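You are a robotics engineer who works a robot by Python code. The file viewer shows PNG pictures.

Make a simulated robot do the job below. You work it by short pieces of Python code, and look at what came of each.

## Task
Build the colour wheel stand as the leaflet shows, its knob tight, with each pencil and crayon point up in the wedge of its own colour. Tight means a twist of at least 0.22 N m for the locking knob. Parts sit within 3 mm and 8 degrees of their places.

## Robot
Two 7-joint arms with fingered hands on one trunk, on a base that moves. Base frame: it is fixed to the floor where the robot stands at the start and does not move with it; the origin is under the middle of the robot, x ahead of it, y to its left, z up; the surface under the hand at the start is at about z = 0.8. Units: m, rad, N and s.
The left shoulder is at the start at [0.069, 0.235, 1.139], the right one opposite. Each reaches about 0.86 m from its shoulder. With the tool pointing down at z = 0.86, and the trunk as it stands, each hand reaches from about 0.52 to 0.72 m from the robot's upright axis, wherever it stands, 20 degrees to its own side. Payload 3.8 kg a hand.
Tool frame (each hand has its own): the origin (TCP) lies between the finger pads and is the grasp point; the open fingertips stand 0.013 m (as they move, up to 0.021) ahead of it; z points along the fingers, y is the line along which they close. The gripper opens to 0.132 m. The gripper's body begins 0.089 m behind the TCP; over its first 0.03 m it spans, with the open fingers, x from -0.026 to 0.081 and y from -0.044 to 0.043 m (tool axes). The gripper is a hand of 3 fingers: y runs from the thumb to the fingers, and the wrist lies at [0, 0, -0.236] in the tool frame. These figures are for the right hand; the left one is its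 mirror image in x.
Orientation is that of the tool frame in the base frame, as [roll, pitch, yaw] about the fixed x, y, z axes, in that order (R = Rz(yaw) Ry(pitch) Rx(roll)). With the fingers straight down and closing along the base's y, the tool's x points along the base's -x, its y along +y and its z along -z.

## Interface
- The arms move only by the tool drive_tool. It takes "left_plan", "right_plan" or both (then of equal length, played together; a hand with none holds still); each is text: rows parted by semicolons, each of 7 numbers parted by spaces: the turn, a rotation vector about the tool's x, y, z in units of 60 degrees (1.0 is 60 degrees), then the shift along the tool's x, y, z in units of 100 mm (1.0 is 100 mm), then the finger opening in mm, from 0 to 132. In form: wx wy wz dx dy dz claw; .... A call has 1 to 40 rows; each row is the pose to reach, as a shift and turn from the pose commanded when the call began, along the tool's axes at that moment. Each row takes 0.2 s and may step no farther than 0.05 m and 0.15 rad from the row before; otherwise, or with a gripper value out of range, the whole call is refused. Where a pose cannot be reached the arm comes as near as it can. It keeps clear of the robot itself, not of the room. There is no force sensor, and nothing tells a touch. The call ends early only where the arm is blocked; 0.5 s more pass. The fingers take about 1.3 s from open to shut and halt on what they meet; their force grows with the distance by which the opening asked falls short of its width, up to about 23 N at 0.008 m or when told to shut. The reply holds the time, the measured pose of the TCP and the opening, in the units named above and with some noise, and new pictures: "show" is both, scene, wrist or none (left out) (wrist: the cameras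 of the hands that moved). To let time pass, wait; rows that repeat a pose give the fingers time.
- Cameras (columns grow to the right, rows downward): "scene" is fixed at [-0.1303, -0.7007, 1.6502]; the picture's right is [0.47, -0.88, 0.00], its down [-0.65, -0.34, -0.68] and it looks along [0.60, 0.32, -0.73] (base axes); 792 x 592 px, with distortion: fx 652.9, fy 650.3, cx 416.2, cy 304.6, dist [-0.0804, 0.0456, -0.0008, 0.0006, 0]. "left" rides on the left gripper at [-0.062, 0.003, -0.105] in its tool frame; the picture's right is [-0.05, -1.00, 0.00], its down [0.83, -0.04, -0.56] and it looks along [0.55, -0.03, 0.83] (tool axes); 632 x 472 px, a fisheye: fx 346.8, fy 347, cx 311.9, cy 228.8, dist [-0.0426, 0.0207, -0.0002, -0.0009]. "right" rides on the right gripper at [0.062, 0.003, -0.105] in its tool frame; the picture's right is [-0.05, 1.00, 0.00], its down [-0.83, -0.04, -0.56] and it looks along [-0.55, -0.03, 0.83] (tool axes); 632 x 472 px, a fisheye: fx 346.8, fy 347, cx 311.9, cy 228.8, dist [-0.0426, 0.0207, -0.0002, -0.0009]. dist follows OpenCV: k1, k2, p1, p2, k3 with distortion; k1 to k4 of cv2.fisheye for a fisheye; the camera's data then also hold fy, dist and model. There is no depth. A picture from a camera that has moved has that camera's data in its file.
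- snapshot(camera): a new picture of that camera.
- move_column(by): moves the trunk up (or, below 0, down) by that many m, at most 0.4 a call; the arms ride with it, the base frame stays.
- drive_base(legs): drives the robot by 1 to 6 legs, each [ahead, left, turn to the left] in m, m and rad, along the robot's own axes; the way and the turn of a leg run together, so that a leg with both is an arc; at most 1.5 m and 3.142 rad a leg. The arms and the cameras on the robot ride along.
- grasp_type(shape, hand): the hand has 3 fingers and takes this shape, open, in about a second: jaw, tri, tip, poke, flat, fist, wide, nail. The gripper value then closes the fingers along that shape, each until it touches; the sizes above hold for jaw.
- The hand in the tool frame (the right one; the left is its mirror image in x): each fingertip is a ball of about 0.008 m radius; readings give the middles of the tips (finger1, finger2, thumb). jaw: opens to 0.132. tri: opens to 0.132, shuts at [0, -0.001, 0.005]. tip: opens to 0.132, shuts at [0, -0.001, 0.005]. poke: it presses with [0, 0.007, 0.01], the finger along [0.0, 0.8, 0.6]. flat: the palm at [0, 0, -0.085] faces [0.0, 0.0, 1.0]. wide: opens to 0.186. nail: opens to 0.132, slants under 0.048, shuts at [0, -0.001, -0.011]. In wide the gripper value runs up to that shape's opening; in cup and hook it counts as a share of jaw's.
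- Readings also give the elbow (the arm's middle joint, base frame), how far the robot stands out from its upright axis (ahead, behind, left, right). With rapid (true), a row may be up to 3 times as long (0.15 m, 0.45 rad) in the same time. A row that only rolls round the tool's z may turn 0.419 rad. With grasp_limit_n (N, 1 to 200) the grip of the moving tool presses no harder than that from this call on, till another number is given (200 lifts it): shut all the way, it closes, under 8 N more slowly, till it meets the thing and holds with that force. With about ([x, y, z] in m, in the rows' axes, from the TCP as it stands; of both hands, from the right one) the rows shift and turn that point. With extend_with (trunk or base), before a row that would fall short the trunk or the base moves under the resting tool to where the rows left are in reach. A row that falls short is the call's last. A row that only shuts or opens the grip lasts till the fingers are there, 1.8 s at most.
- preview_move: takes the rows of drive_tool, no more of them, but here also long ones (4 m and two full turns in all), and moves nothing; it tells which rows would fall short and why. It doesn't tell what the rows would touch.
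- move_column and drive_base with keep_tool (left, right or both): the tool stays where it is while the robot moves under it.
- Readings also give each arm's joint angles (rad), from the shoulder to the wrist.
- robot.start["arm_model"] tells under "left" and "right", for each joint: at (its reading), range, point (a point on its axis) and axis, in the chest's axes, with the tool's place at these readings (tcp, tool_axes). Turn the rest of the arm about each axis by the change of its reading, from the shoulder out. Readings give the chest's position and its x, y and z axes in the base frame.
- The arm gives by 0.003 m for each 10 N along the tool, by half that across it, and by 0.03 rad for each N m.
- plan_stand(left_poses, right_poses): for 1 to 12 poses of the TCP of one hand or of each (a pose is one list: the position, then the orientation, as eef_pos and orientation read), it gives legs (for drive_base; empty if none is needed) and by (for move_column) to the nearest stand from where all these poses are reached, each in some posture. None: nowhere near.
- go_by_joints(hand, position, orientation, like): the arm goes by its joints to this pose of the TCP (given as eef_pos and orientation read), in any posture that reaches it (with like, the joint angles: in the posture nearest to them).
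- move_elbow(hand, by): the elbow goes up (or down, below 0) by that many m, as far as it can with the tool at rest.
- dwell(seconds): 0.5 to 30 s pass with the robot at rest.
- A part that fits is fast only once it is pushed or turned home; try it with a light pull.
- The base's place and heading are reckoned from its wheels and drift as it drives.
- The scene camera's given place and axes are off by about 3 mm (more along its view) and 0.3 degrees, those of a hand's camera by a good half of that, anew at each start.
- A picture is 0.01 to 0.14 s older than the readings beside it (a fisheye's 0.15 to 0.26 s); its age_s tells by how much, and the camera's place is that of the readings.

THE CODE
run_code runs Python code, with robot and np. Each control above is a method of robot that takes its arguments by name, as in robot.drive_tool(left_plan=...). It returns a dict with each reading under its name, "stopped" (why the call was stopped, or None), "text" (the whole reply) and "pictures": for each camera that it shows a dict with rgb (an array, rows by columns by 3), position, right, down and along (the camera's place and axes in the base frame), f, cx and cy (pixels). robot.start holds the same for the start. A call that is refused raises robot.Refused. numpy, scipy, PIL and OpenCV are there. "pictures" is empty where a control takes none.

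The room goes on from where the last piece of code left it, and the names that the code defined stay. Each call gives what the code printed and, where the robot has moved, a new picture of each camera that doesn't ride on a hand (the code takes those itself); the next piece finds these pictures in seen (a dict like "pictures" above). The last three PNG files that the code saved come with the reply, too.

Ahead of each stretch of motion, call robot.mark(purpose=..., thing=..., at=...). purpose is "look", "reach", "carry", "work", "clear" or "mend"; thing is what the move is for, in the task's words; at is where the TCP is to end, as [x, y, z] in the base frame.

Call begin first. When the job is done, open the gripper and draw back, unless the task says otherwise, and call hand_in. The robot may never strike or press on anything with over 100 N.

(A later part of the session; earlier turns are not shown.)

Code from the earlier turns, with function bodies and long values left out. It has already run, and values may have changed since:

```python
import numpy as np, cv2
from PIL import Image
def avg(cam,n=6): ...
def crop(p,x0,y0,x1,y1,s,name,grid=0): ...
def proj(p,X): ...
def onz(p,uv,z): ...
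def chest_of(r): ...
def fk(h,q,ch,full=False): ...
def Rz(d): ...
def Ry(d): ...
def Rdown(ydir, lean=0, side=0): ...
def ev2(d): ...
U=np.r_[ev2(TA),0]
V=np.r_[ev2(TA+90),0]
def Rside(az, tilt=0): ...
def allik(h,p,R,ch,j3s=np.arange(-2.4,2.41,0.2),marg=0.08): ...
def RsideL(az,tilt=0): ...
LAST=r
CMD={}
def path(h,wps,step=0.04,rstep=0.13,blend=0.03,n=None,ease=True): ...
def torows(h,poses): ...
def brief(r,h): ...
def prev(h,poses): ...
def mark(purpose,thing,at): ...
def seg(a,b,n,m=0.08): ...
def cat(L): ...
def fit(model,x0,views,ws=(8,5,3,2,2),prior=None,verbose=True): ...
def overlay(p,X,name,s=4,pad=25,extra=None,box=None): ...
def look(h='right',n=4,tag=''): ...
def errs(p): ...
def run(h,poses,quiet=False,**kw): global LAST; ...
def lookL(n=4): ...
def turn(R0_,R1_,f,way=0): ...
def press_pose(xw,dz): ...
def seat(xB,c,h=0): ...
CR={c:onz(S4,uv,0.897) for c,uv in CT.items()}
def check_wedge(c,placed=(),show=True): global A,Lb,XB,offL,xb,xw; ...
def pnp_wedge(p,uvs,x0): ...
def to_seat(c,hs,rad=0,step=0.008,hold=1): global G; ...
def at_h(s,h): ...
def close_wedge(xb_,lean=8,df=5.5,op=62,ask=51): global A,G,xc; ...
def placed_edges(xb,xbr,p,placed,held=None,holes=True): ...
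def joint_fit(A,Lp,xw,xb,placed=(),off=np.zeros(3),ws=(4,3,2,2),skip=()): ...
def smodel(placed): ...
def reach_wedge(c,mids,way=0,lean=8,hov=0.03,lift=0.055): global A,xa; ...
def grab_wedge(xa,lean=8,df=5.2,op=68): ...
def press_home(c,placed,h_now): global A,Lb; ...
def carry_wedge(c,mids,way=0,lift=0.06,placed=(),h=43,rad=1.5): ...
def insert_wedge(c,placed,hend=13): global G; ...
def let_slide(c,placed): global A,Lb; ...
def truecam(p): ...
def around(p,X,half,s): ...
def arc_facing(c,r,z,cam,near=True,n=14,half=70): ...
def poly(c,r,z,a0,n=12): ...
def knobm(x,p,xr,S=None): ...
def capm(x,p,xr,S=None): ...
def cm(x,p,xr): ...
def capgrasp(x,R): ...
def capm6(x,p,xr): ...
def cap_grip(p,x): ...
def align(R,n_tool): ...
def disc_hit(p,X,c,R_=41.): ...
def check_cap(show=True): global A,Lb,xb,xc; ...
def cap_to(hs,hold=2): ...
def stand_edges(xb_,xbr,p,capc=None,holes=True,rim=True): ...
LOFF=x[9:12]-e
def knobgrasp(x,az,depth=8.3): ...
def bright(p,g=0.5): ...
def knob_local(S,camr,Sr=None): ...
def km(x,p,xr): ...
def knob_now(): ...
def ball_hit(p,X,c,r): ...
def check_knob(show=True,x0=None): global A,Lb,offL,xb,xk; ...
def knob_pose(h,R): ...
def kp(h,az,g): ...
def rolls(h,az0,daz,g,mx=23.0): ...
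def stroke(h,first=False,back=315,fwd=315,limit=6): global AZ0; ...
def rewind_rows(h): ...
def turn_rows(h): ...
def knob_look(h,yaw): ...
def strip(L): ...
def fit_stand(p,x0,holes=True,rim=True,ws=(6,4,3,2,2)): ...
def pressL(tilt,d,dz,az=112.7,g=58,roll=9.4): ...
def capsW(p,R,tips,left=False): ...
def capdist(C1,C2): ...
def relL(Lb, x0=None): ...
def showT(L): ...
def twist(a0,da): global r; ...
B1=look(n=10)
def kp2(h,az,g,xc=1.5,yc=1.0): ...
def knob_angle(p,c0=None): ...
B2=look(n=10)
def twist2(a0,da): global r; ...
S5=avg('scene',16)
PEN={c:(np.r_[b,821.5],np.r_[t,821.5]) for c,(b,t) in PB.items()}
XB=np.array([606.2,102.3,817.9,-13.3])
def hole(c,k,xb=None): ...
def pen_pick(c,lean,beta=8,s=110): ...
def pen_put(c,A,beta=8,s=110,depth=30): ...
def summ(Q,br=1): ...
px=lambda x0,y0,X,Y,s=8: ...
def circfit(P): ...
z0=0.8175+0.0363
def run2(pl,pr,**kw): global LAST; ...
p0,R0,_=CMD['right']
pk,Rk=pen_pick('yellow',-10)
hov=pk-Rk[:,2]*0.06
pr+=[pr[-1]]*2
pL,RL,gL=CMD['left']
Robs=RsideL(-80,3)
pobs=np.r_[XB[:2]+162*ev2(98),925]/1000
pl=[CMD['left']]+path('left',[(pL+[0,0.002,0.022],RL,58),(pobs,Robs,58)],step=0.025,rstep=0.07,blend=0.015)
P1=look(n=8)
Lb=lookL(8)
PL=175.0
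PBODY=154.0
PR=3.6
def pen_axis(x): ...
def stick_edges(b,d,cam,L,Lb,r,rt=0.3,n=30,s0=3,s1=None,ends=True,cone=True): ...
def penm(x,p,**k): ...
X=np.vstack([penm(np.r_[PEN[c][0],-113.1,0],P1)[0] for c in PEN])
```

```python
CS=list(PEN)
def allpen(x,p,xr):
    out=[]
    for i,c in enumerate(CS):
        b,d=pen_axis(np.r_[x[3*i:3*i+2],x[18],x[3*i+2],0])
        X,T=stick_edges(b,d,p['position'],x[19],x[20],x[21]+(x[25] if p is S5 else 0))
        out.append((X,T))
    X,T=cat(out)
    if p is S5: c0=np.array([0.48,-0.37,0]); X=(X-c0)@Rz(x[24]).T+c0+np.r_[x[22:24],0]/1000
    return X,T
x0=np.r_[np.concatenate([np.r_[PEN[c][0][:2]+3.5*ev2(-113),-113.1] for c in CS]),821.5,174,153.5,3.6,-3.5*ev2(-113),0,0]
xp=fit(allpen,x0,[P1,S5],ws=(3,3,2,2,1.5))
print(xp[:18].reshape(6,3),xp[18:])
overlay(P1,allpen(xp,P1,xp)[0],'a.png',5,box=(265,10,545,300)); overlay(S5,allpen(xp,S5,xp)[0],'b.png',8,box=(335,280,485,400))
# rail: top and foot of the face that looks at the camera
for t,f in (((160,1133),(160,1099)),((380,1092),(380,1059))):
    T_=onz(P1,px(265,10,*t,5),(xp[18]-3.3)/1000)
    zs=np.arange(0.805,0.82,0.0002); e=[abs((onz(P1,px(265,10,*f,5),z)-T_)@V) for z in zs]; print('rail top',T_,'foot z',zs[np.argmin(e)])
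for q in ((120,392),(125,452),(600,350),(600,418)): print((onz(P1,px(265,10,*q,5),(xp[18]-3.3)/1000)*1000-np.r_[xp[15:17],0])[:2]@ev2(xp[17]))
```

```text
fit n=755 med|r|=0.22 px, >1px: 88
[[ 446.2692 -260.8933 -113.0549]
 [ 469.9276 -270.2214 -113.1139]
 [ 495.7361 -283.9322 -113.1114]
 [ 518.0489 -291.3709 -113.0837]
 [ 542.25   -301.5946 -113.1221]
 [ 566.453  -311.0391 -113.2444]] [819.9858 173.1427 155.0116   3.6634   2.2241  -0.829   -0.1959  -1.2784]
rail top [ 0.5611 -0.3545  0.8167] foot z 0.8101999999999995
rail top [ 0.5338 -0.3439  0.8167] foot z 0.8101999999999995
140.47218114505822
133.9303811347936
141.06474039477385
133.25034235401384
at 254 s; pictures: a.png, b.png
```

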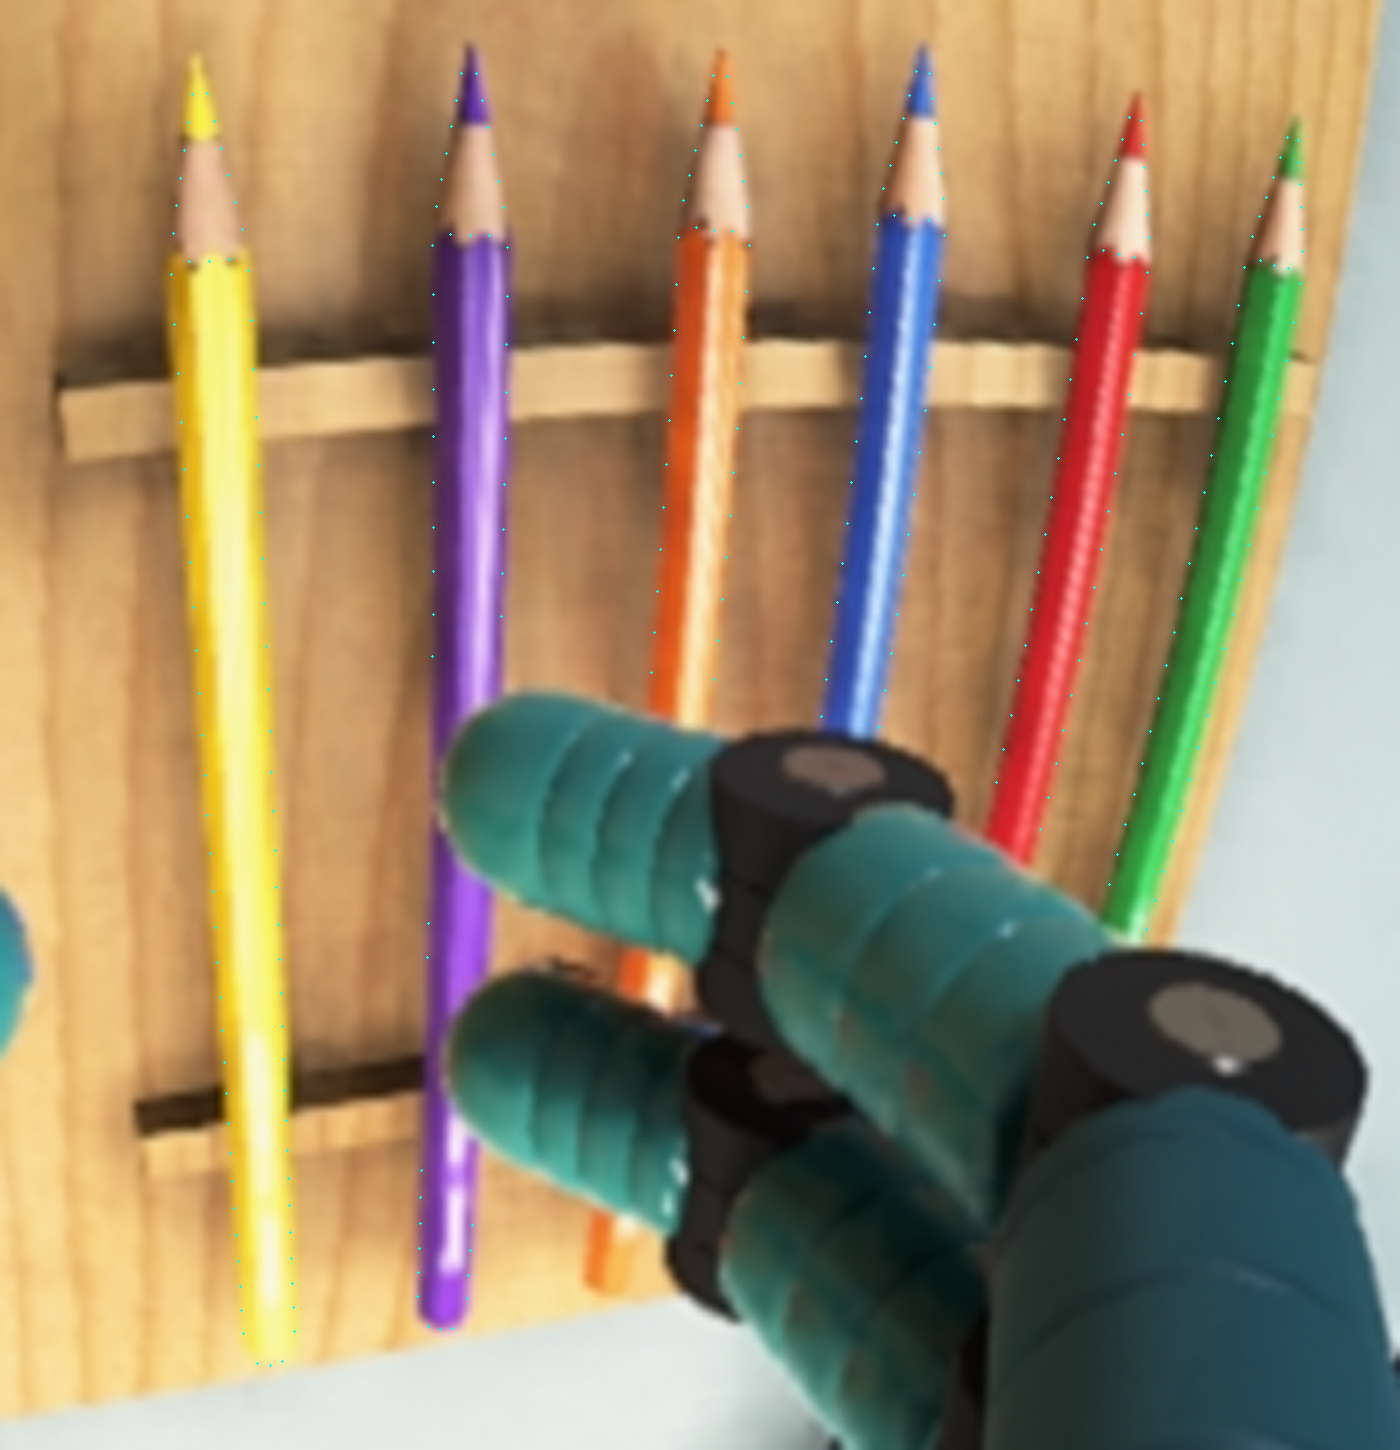

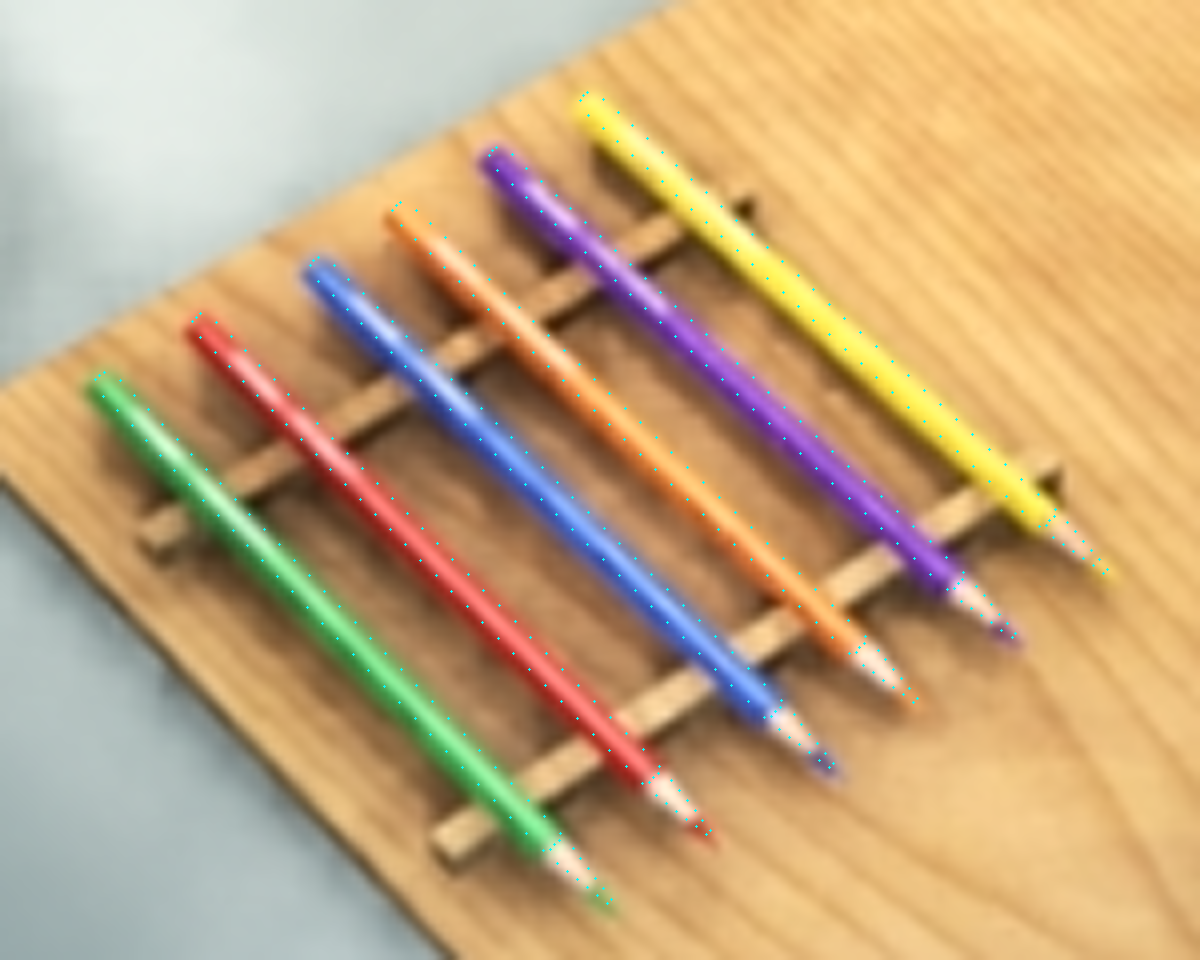

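```python
PL,PBODY,PR=174.0,155.0,3.66
PX={c:np.r_[xp[3*i:3*i+2],820.4,xp[3*i+2],0] for i,c in enumerate(CS)}
BETA=5.0; SG=110.0
def pen_pick(c,lean,beta=None,s=SG,zt=5.0,yt=-0.5):
    b,d=pen_axis(PX[c]); R=Rdown(PX[c][3]-90,lean)@Ry(-(BETA if beta is None else beta))
    return (b+d*s-R@np.array([0,yt,zt]))/1000,R
def setg(poses,g): return [(p,R,g) for p,R,_ in poses]
def fit_pen(p,x0,fixz=True,show=None,ws=(4,3,2,2)):
    x0=np.array(x0,float)
    pr=(lambda x:np.r_[(x[2]-x0[2])*3,(x[4]-x0[4])*10]) if fixz else (lambda x:np.r_[(x[2]-x0[2])*0.2,(x[4]-x0[4])*0.2])
    x=fit(lambda x,p,xr:penm(x,p),x0,p if isinstance(p,list) else [p],ws=ws,prior=pr); return x
def intool(x,pose,s=SG):
    b,d=pen_axis(x); P_,R_=pose[:2]; bt=R_.T@(b-P_*1000); dt=R_.T@d; s0=-bt[0]/dt[0]
    return 'at x=0: s=%.1f y=%.2f z=%.2f  yaw %.2f pitch %.2f'%(s0,*(bt+dt*s0)[1:],np.degrees(np.arcsin(dt[1])),-np.degrees(np.arcsin(dt[2])))
pk,Rk=pen_pick('yellow',-8,yt=0.0,zt=5.3)
mark('reach','yellow pencil',pk)
poses=setg(path('right',[(pk+[0,0,0.018],Rk,12),(pk,Rk,12)],step=0.014,blend=0.008),12)
r=run('right',poses+[poses[-1]]*2); print(r['right_fingertips'])
P2=look(n=8); print(errs(P2))
x=fit_pen(P2,PX['yellow']); print(x-PX['yellow'],intool(x,CMD['right']))
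xq=fit_pen(P2,PX['purple']); print(xq-PX['purple'])
overlay(P2,np.vstack([penm(x,P2)[0],penm(xq,P2)[0]]),'a.png',3,box=(190,0,520,400))
```

```text
right t=255.3 pos [ 0.5235 -0.4127  0.8257] err mm [-0.   0.1  0.1] rot err deg [0.21 0.12 0.11] w 0.0117 q [ 1.06  1.84 -1.18  1.64 -1.14  1.14  0.54] elbow [ 0.28 -0.47  1.19] chest z 1.1279
[[0.0116, 0.0141, 0.0053], [-0.0115, 0.014, 0.0052], [-0.0002, -0.0149, 0.0036]]
read-cmd [-0.   0.1  0.1] given-cmd [0.2 1.6 0.2] rot [ 0.26  0.03 -0.07]
  fit n=73 med|r|=0.46 px, >1px: 23
[ 1.6581  0.8121  0.027  -1.0083  0.0033] at x=0: s=111.4 y=0.75 z=5.37  yaw 1.00 pitch 4.86
  fit n=41 med|r|=0.64 px, >1px: 13
[ 0.2613  0.481   0.0557  0.3831 -0.0018]
at 255 s; pictures: scene, a.png
```

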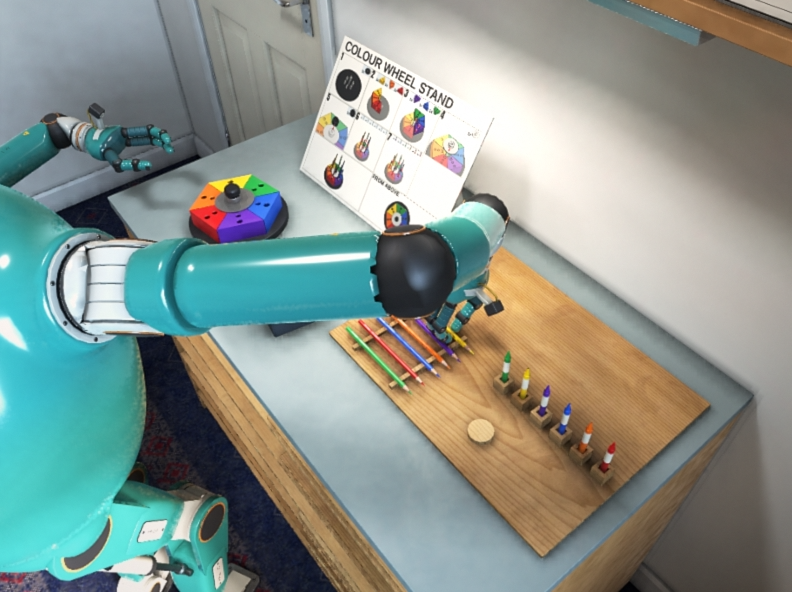

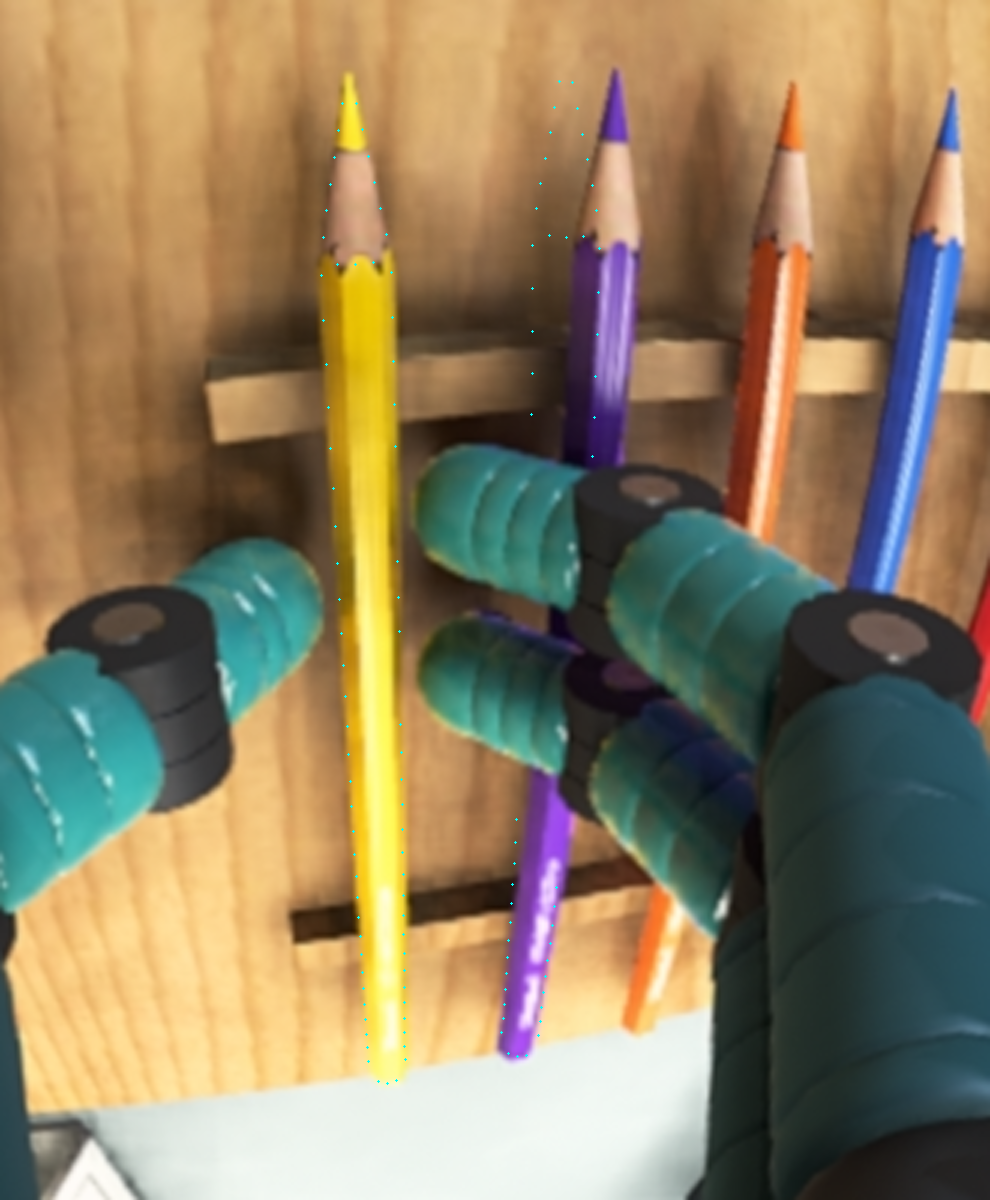

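```python
overlay(P2,np.vstack([penm(PX[c],P2)[0] for c in CS]),'a.png',4,box=(240,0,620,380))
S6=avg('scene',8)
Image.fromarray(np.hstack([cv2.resize(S['rgb'][280:400,335:485],None,fx=6,fy=6,interpolation=2) for S in (S5,S6)])).save('b.png')
```

```text
at 255 s; pictures: a.png, b.png
```

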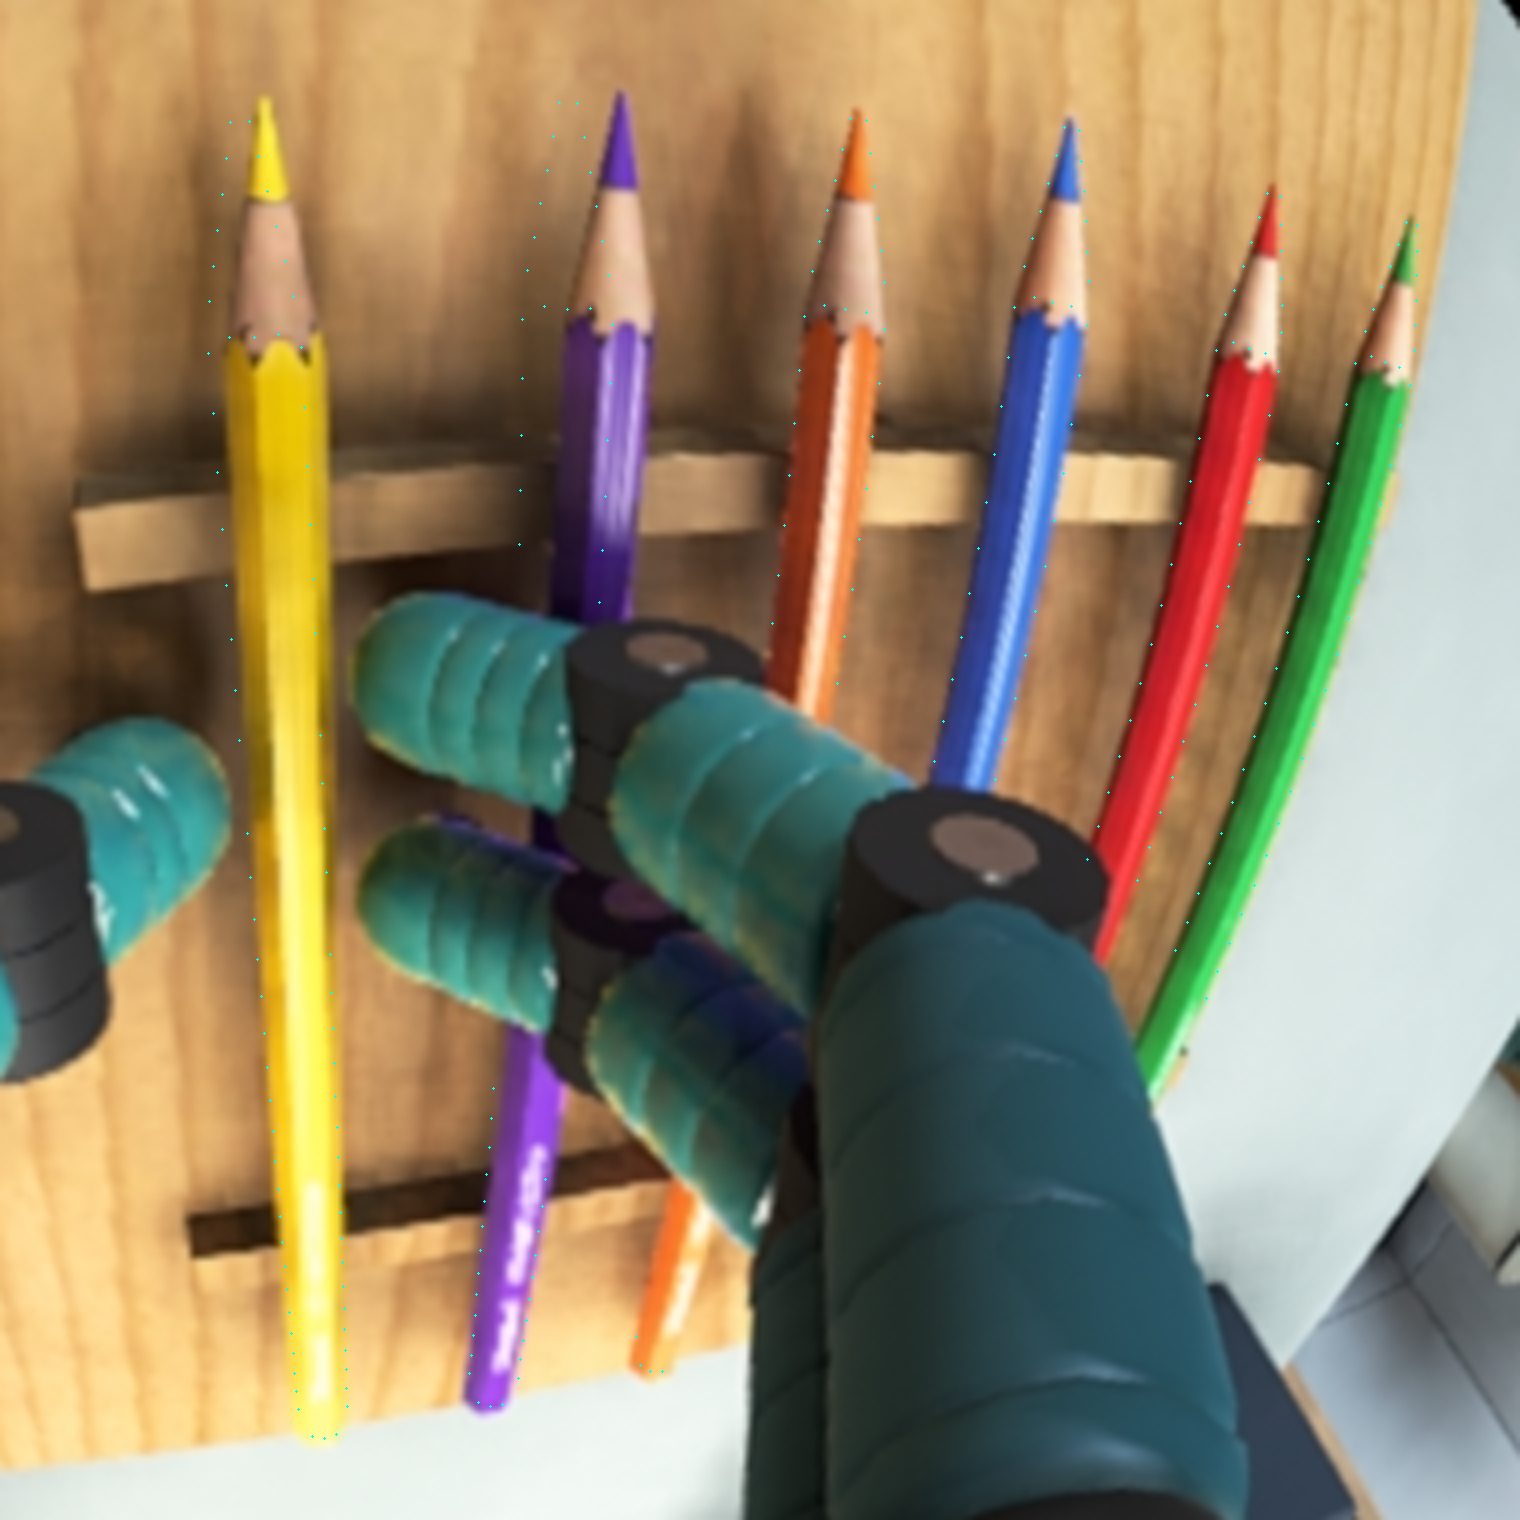

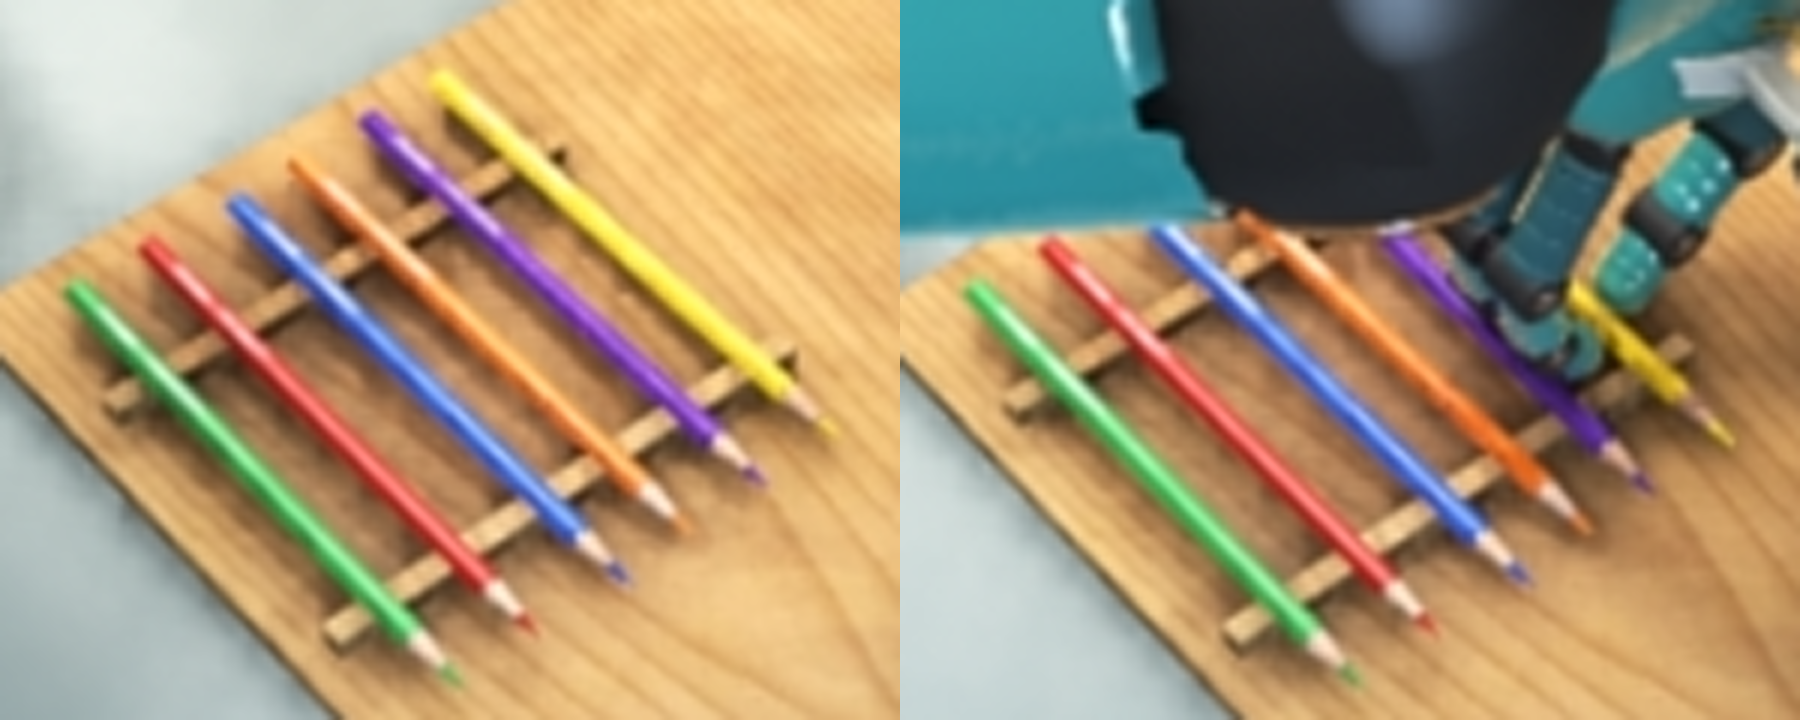

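```python
PX['yellow']=x
xq=fit_pen(P2,PX['purple']+[0,0,0,-1.3,0],ws=(6,4,3,2,2)); print(xq-PX['purple']); PX['purple']=xq
pk,Rk,_=CMD['right']
mark('carry','yellow pencil',pk+[0,0,0.045])
up=[(pk+[0,0,z],Rk,2.5) for z in (0.004,0.012,0.024,0.036,0.043,0.045,0.045,0.045)]
r=run('right',[(pk,Rk,2.5)]+up); print(r['right_fingertips'])
P3=look(n=8); print(errs(P3))
x=fit_pen(P3,PX['yellow']+[0,0,45,0,0],fixz=False,ws=(6,4,3,2,2)); print(intool(x,CMD['right']))
overlay(P3,penm(x,P3)[0],'a.png',3,box=(190,0,520,400))
```

```text
fit n=51 med|r|=0.33 px, >1px: 15
[ 1.3988  1.1013 -0.0002 -1.6878 -0.0032]
right t=257.5 pos [ 0.5249 -0.4128  0.8715] err mm [1.4 0.  0.9] rot err deg [0.21 0.12 0.11] w 0.0045 q [ 1.1   1.9  -1.13  1.66 -1.12  1.24  0.55] elbow [ 0.27 -0.47  1.21] chest z 1.1279
[[0.0129, 0.0097, 0.0054], [-0.0117, 0.0093, 0.0051], [0.0003, -0.0081, 0.0034]]
read-cmd [1.4 0.  0.9] given-cmd [-0.4  0.8 -1.2] rot [ 0.23  0.02 -0.01]
  fit n=65 med|r|=0.26 px, >1px: 8
at x=0: s=112.5 y=1.78 z=7.60  yaw 1.60 pitch 4.27
at 258 s; pictures: scene, a.png
```

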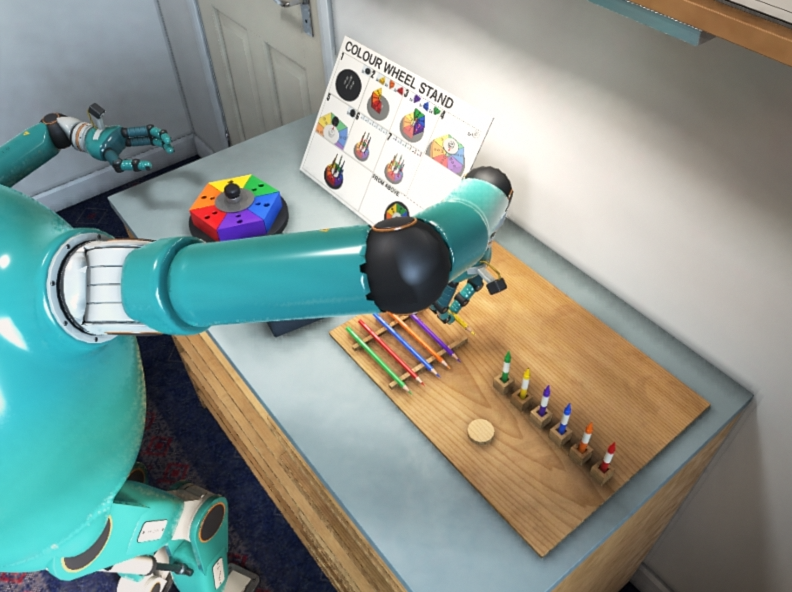

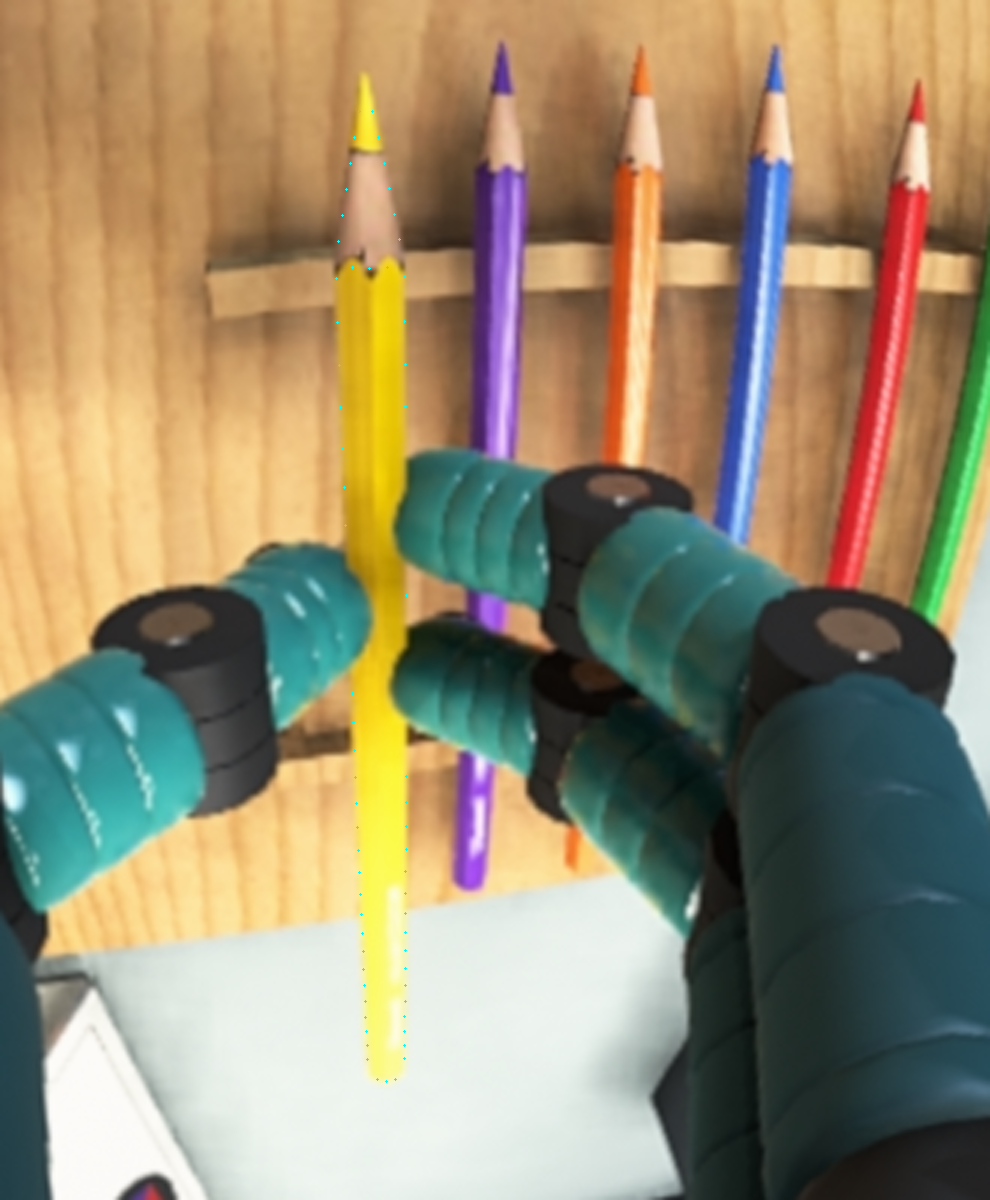

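```python
def grip_from(x,pose):
    b,d=pen_axis(x); P_,R_=pose[:2]; return R_.T@(b-P_*1000),R_.T@d
GP=grip_from(x,CMD['right']); print(GP)
def put_pose(c,A,hgt,k=0,G=None,xb=None,beta=None):
    G=GP if G is None else G
    R=align(Rside(A,BETA),G[1]); return (hole(c,k,xb)+[0,0,hgt]-R@G[0])/1000,R
ch=chest_of(LAST); qn=np.array(LAST['right_joint angles'])
for c,As in (('yellow',(20,40,60,75,90,100)),('green',(30,90,100)),('purple',(30,75,90,100)),('blue',(60,75,90,100,110)),('orange',(10,25)),('red',(20,35))):
    for A_ in As:
        p,R=put_pose(c,A_,10); Q=[q for q in allik('right',p,R,ch,j3s=[-1.3,-1.0,-0.7],marg=-0.3) if q[5]>0]
        w=p-R[:,2]*0.236
        print(c,A_,'wrist u %.2f'%(w@U),' | '.join('%s ez %.2f'%(np.round(q[2:],2),fk('right',q,ch,True)[2][3][2]) for q in Q))
```

```text
(array([-112.1036,   -1.3493,   15.9822]), array([ 0.9968,  0.0278, -0.0745]))
yellow 20 wrist u 0.36 [-1.3   2.13  2.78  1.51 -0.05] ez 1.00 | [-1.    2.12  2.67  1.37 -0.36] ez 0.92 | [-0.7   2.11  2.59  1.16 -0.74] ez 0.85
yellow 40 wrist u 0.42 [-1.3   2.17  2.77  0.97  0.05] ez 1.04 | [-1.    2.16  2.85  0.88 -0.25] ez 0.97 | [-0.7   2.15  2.99  0.81 -0.68] ez 0.90
yellow 60 wrist u 0.50 [-1.3   2.03  2.48  0.38  0.39] ez 1.07 | [-1.    2.02  2.93  0.29 -0.19] ez 1.01 | [-0.7   2.01 -2.66  0.32 -1.05] ez 0.95
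yellow 75 wrist u 0.57 [-1.3   1.82  0.79  0.22  2.09] ez 1.08 | [-1.    1.82 -0.3   0.17  3.07] ez 1.03 | [-0.7   1.81 -1.14  0.33 -2.51] ez 0.97
yellow 90 wrist u 0.63 [-1.3   1.55  0.12  0.6   2.75] ez 1.08 | [-1.    1.55 -0.29  0.62  3.06] ez 1.03 | [-0.7   1.54 -0.71  0.72 -2.94] ez 0.98
yellow 100 wrist u 0.67 [-1.3   1.33  0.    0.89  2.85] ez 1.07 | [-1.    1.32 -0.32  0.92  3.05] ez 1.03 | [-0.7   1.32 -0.64  1.01 -3.03] ez 0.99
green 30 wrist u 0.42 [-1.3   2.22  2.77  1.16  0.06] ez 1.04 | [-1.    2.21  2.8   1.06 -0.21] ez 0.97 | [-0.7   2.2   2.86  0.96 -0.57] ez 0.90
green 90 wrist u 0.66 [-1.3   1.5   0.12  0.73  2.75] ez 1.08 | [-1.    1.5  -0.21  0.74  3.  ] ez 1.04 | [-0.7   1.49 -0.57  0.81 -3.04] ez 0.99
green 100 wrist u 0.70 [-1.3   1.27  0.02  1.01  2.84] ez 1.08 | [-1.    1.26 -0.26  1.03  3.01] ez 1.04 | [-0.7   1.26 -0.56  1.1  -3.09] ez 1.00
purple 30 wrist u 0.35 [-1.3   2.48  2.67  1.35 -0.04] ez 1.01 | [-1.    2.47  2.69  1.22 -0.29] ez 0.95 | [-0.7   2.46  2.77  1.07 -0.66] ez 0.87
purple 75 wrist u 0.53 [-1.3   2.11  1.    0.29  1.83] ez 1.10 | [-1.    2.1   0.48  0.19  2.3 ] ez 1.07 | [-0.7   2.09 -0.62  0.2  -2.95] ez 1.01
purple 90 wrist u 0.59 [-1.3   1.87  0.25  0.59  2.58] ez 1.10 | [-1.    1.86 -0.08  0.58  2.87] ez 1.06 | [-0.7   1.85 -0.47  0.63 -3.09] ez 1.01
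purple 100 wrist u 0.63 [-1.3   1.69  0.08  0.83  2.74] ez 1.09 | [-1.    1.68 -0.18  0.84  2.95] ez 1.05 | [-0.7   1.67 -0.48  0.9  -3.1 ] ez 1.00
blue 60 wrist u 0.52 [-1.3   2.15  2.05  0.35  0.83] ez 1.10 | [-1.    2.14  2.29  0.22  0.51] ez 1.06 | [-0.7   2.13 -2.94  0.14 -0.64] ez 1.01
blue 75 wrist u 0.58 [-1.3   1.93  0.67  0.36  2.21] ez 1.10 | [-1.    1.92  0.18  0.3   2.63] ez 1.06 | [-0.7   1.92 -0.5   0.33 -3.05] ez 1.01
blue 90 wrist u 0.64 [-1.3   1.66  0.18  0.72  2.68] ez 1.10 | [-1.    1.66 -0.12  0.71  2.92] ez 1.06 | [-0.7   1.65 -0.46  0.77 -3.11] ez 1.01
blue 100 wrist u 0.68 [-1.3   1.46  0.05  0.98  2.79] ez 1.09 | [-1.    1.45 -0.2   0.99  2.97] ez 1.05 | [-0.7   1.44 -0.48  1.05 -3.12] ez 1.00
blue 110 wrist u 0.71 [-1.3   1.22 -0.03  1.25  2.84] ez 1.08 | [-1.    1.22 -0.27  1.27  2.99] ez 1.04 | [-0.7   1.21 -0.52  1.34 -3.14] ez 1.00
orange 10 wrist u 0.28 [-1.3   2.11  2.67  1.85 -0.16] ez 0.97 | [-1.    2.1   2.41  1.6  -0.52] ez 0.87 | [-0.7   2.08  2.21  1.16 -0.92] ez 0.81
orange 25 wrist u 0.32 [-1.3   2.24  2.72  1.53 -0.12] ez 0.98 | [-1.    2.24  2.63  1.36 -0.45] ez 0.90 | [-0.7   2.22  2.6   1.11 -0.89] ez 0.82
red 20 wrist u 0.29 [-1.3   2.37  2.62  1.71 -0.2 ] ez 0.96 | [-1.    2.36  2.5   1.48 -0.54] ez 0.87 | [-0.7   2.34  2.46  1.12 -1.01] ez 0.80
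red 35 wrist u 0.34 [-1.3   2.44  2.69  1.31 -0.09] ez 1.00 | [-1.    2.43  2.72  1.18 -0.39] ez 0.92 | [-0.7   2.42  2.81  1.02 -0.82] ez 0.84
at 258 s; pictures: none, as the robot has not moved
```

```python
from scipy.spatial.transform import Rotation as Rot, Slerp
def ik1(p,R,j3,near,ch=None):
    Q=[q for q in allik('right',p,R,ch or chest_of(LAST),j3s=[j3],marg=-0.2) if q[5]>0]
    return min(Q,key=lambda q:np.abs(q-near).sum())
def tips_for(g):
    y=8+g/2; return [[.012,y/1000,.005],[-.012,y/1000,.005],[0,-(y+1)/1000,.004]]
STAND=[]   # things standing in the stand: (colour,k)
def obstacles(skip=()):
    O=[]
    for c,k in STAND:
        if (c,k) in skip: continue
        b=hole(c,k)/1000-[0,0,0.036]; O.append((c+str(k),b,b+[0,0,(0.171,0.084)[k]],(0.0038,0.0047)[k]))
    c=np.r_[XB[:2],0]/1000; O.append(('knob',c+[0,0,.86],c+[0,0,.879],0.0165))
    for k,v in CR.items():
        if (k,1) not in STAND and ('src',k) not in skip: O.append(('cr_'+k,np.r_[v[:2],.81],np.r_[v[:2],.893],0.005))
    for i,(a,b,r_) in enumerate(capsW(*CMD['left'][:2],tips_for(CMD['left'][2]),True)): O.append(('left%d'%i,a,b,r_))
    return O
PRC=np.array([0.455,-0.140]); PRA=ev2(-32.5)
def clear(poses,held=None,skip=(),tips=None,floor=True):
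    O=obstacles(skip); best={}
    def upd(n,d,i,j):
        if n not in best or d<best[n][0]: best[n]=(d,i,j)
    t=np.linspace(0,1,12)[:,None]
    for i,(p,R,g) in enumerate(poses):
        C=capsW(p,R,tips_for(g) if tips is None else tips(g))+[(p-R[:,2]*0.236,p-R[:,2]*0.2361,0.05)]
        if held is not None: b=p+R@held[0]/1000; C.append((b+R@held[1]*0.004,b+R@held[1]*held[2],0.004))
        for j,(a,b,r_) in enumerate(C):
            P=a+(b-a)*t
            for n,c,d,s in O:
                dd=d-c; u=np.clip((P-c)@dd/max(dd@dd,1e-12),0,1); upd(n if n[:4]!='left' else 'left',np.linalg.norm(P-c-u[:,None]*dd,axis=1).min()-r_-s,i,j)
            q=P[:,:2]-PRC; e=np.c_[abs(q@PRA+0.02)-0.075,abs(q@[-PRA[1],PRA[0]])-0.05,P[:,2]-0.878]; upd('printer',np.linalg.norm(np.maximum(e,0),axis=1).min()-r_,i,j)
            e=np.c_[np.linalg.norm(P[:,:2]-XB[:2]/1000,axis=1)-0.089,P[:,2]-0.8545]; upd('stand',np.linalg.norm(np.maximum(e,0),axis=1).min()-r_,i,j)
            u_,v_=P@U,P@V; m=(v_>-0.06)&(v_<0.42)
            if m.any(): upd('leaflet',(((0.72-u_)*0.864+(P[:,2]-0.803)*0.504)[m]).min()-r_,i,j)
            if floor: upd('board',P[:,2].min()-r_-0.811,i,j)
    return {n:(round(d*1000),i,j) for n,(d,i,j) in best.items() if d<0.04}
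def resample(P,Rs,step=0.046,rstep=0.142,slow_end=0.0,slow_start=0.0):
    P=np.array(P); Ro=Rot.from_matrix(np.array(Rs)); dl=np.linalg.norm(np.diff(P,axis=0),axis=1); da=(Ro[:-1].inv()*Ro[1:]).magnitude()
    c=np.maximum(np.maximum(dl/step,da/rstep),1e-6); s=np.r_[0,np.cumsum(c)]; tot=s[-1]
    a=[0.2,0.45,0.75] if slow_start else [0.45,0.8]; b=[0.75,0.5,0.3,0.12] if slow_end else [0.8,0.45]
    if tot<sum(a)+sum(b): v=np.array(a+b)
    else: v=np.array(a+[1.0]*int(np.ceil(tot-sum(a)-sum(b)))+b)
    t=np.minimum(np.cumsum(v)/v.sum()*tot,tot); sl=Slerp(s,Ro)
    return [(np.array([np.interp(x,s,P[:,k]) for k in range(3)]),sl([x]).as_matrix()[0]) for x in t]
def smooth_poly(W,n=300,blend=0.04):
    W=np.array(W); s=np.r_[0,np.cumsum(np.linalg.norm(np.diff(W,axis=0),axis=1))]; T=np.linspace(0,s[-1],n); out=[]
    for x in T:
        w=min(blend,x,s[-1]-x); xs=np.linspace(x-w,x+w,15); out.append([np.interp(xs,s,W[:,k]).mean() for k in range(3)])
    return np.array(out),T,s
def swing(W,R0,R1,q0,q1,i0=1,i1=-2,blend=0.035,**k):
    """TCP along the rounded polyline W; between W[i0] and W[i1] the hand turns as it would going joint by joint from q0 to q1"""
    P,T,s=smooth_poly(W,blend=blend); ch=chest_of(LAST); f=np.clip((T-s[i0])/(s[i1]-s[i0]),0,1)
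    E0=Rot.from_matrix(fk('right',q0,ch)[1].T@R0).as_rotvec(); E1=Rot.from_matrix(fk('right',q1,ch)[1].T@R1).as_rotvec()
    Rs=[]
    for x in f:
        R=fk('right',q0+(q1-q0)*x,ch)[1]@Rot.from_rotvec(E0*(1-x)+E1*x).as_matrix(); Rs.append(R)
    Rs[0]=R0; Rs[-1]=R1
    return resample(P,Rs,**k)
def carry_pen(c,A,hgt=8,lift=0.0):
    p0,R0,g=CMD['right']; q0=np.array(LAST['right_joint angles']); p1,R1=put_pose(c,A,hgt)
    pre=p1+[0,0,0.05]; pre2=pre-np.r_[ev2(A),0]*0.09+[0,0,0.005]
    q1=ik1(pre2,R1,-1.3,np.array([1.5,1,-1.3,1.6,0.2,0.6,2.7]))
    W=[p0,np.r_[p0[:2],max(p0[2]+0.02,0.88)],np.r_[p0[:2]*0.75+pre2[:2]*0.25,0.985],pre2,pre,p1]
    return [(p,R,g) for p,R in swing(W,R0,R1,q0,q1,1,3,blend=0.03,slow_end=1,slow_start=lift)],q1
poses,q1=carry_pen('yellow',86); print(len(poses),q1)
print(clear(poses,held=GP+(0.174,)))
qq=np.array(LAST['right_joint angles'])
for p,R,g in poses[::2]:
    qq=ik1(p,R,-1.25,qq); print(p,'z',R[:,2].round(2),'x',R[:,0].round(2),qq.round(2))
prev('right',poses)
```

```text
28 [ 1.4628  1.342  -1.3     1.7397  0.2222  0.6381  2.7535]
{'knob': (28, 27, 13), 'stand': (8, 27, 13)}
[ 0.5246 -0.4084  0.8892] z [-0.09  0.14 -0.99] x [-0.41 -0.91 -0.09] [ 1.26  1.92 -1.25  1.68 -1.12  1.28  0.57]
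[ 0.5318 -0.3779  0.9197] z [-0.07  0.29 -0.95] x [-0.59 -0.78 -0.2 ] [ 1.32  1.94 -1.25  1.66 -0.95  1.31  0.71]
[ 0.5407 -0.3403  0.951 ] z [-0.05  0.45 -0.89] x [-0.76 -0.6  -0.26] [ 1.37  1.94 -1.25  1.64 -0.78  1.32  0.92]
[ 0.5498 -0.3021  0.979 ] z [-0.03  0.58 -0.81] x [-0.89 -0.38 -0.24] [ 1.41  1.93 -1.25  1.64 -0.63  1.32  1.14]
[ 0.5602 -0.2581  0.9905] z [-0.02  0.7  -0.72] x [-0.97 -0.17 -0.15] [ 1.41  1.89 -1.25  1.66 -0.5   1.26  1.37]
[ 0.571  -0.2126  0.9965] z [-0.01  0.79 -0.61] x [-1.    0.01  0.02] [ 1.4   1.84 -1.25  1.69 -0.37  1.17  1.58]
[ 0.5815 -0.168   1.0025] z [ 0.    0.86 -0.51] x [-0.97  0.14  0.22] [ 1.39  1.78 -1.25  1.71 -0.26  1.08  1.8 ]
[ 0.5919 -0.1243  1.0083] z [ 0.02  0.91 -0.4 ] x [-0.87  0.21  0.45] [ 1.39  1.7  -1.25  1.74 -0.16  0.98  2.01]
[ 0.6021 -0.0813  1.014 ] z [ 0.03  0.95 -0.31] x [-0.71  0.23  0.66] [ 1.39  1.62 -1.25  1.75 -0.07  0.89  2.21]
[ 0.6121 -0.0391  1.0196] z [ 0.04  0.98 -0.22] x [-0.51  0.21  0.84] [ 1.4   1.53 -1.25  1.76  0.02  0.8   2.41]
[0.6219 0.0025 1.0251] z [ 0.06  0.99 -0.14] x [-0.27  0.15  0.95] [ 1.41  1.43 -1.25  1.75  0.1   0.71  2.61]
[0.6307 0.0481 1.0289] z [ 0.07  0.99 -0.07] x [-0.02  0.08  1.  ] [ 1.43  1.32 -1.25  1.74  0.17  0.62  2.79]
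[0.6368 0.1239 1.0156] z [ 0.07  0.99 -0.07] x [-0.02  0.08  1.  ] [ 1.47  1.12 -1.25  1.68  0.11  0.47  2.82]
[0.6372 0.1302 0.9806] z [ 0.07  0.99 -0.07] x [-0.02  0.08  1.  ] [ 1.41  1.06 -1.25  1.64  0.12  0.48  2.75]
28 rows: every row is in reach
at 258 s; pictures: scene
```

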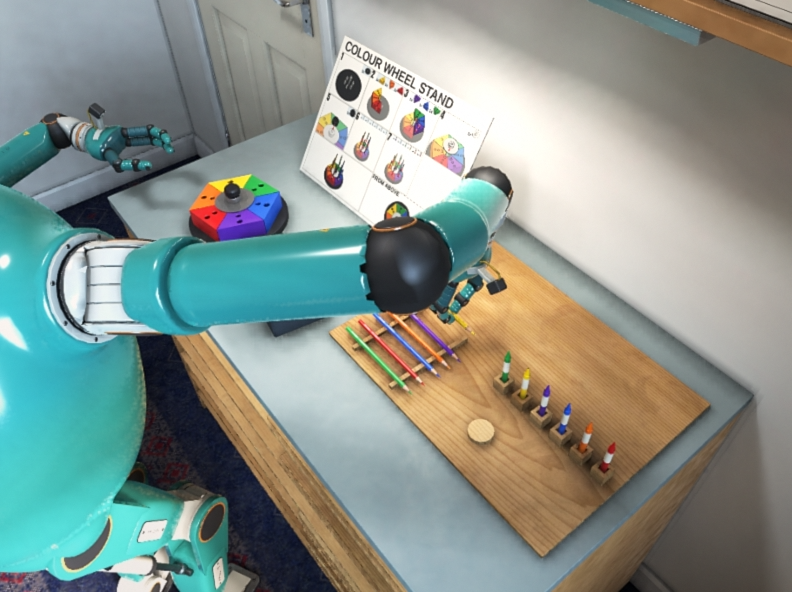

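```python
xl,mod=fit_stand(Lb,XB+np.r_[LOFF,0]); print('left cam stand',xl,'minus LOFF',xl[:3]-LOFF)
mark('carry','yellow pencil',poses[-1][0])
r=run('right',poses+[poses[-1]]*2); print(r['right_fingertips'])
A=look(n=8); Lb=lookL(8); print(errs(A))
Image.fromarray(np.hstack([A['rgb'],Lb['rgb']])).resize((1896,708),Image.BICUBIC).save('a.png')
```

```text
fit n=242 med|r|=0.27 px, >1px: 32
left cam stand [603.4496 103.3688 816.5331 -13.2395] minus LOFF [604.2561  98.3572 815.319 ]
right t=263.6 pos [0.6373 0.1311 0.9741] err mm [ 0.1  0.9 -1.1] rot err deg [-0.02  0.01 -0.02] w 0.0034 q [ 1.44  1.06 -1.31  1.63  0.22  0.49  2.66] elbow [ 0.45 -0.34  1.08] chest z 1.1277
[[0.0121, 0.0086, 0.0037], [-0.0117, 0.0093, 0.0051], [0.0008, -0.0086, 0.0032]]
read-cmd [ 0.1  0.9 -1.1] given-cmd [-0.7 -0.6 -1.6] rot [-0.03  0.06 -0.01]
at 264 s; pictures: scene, a.png
```

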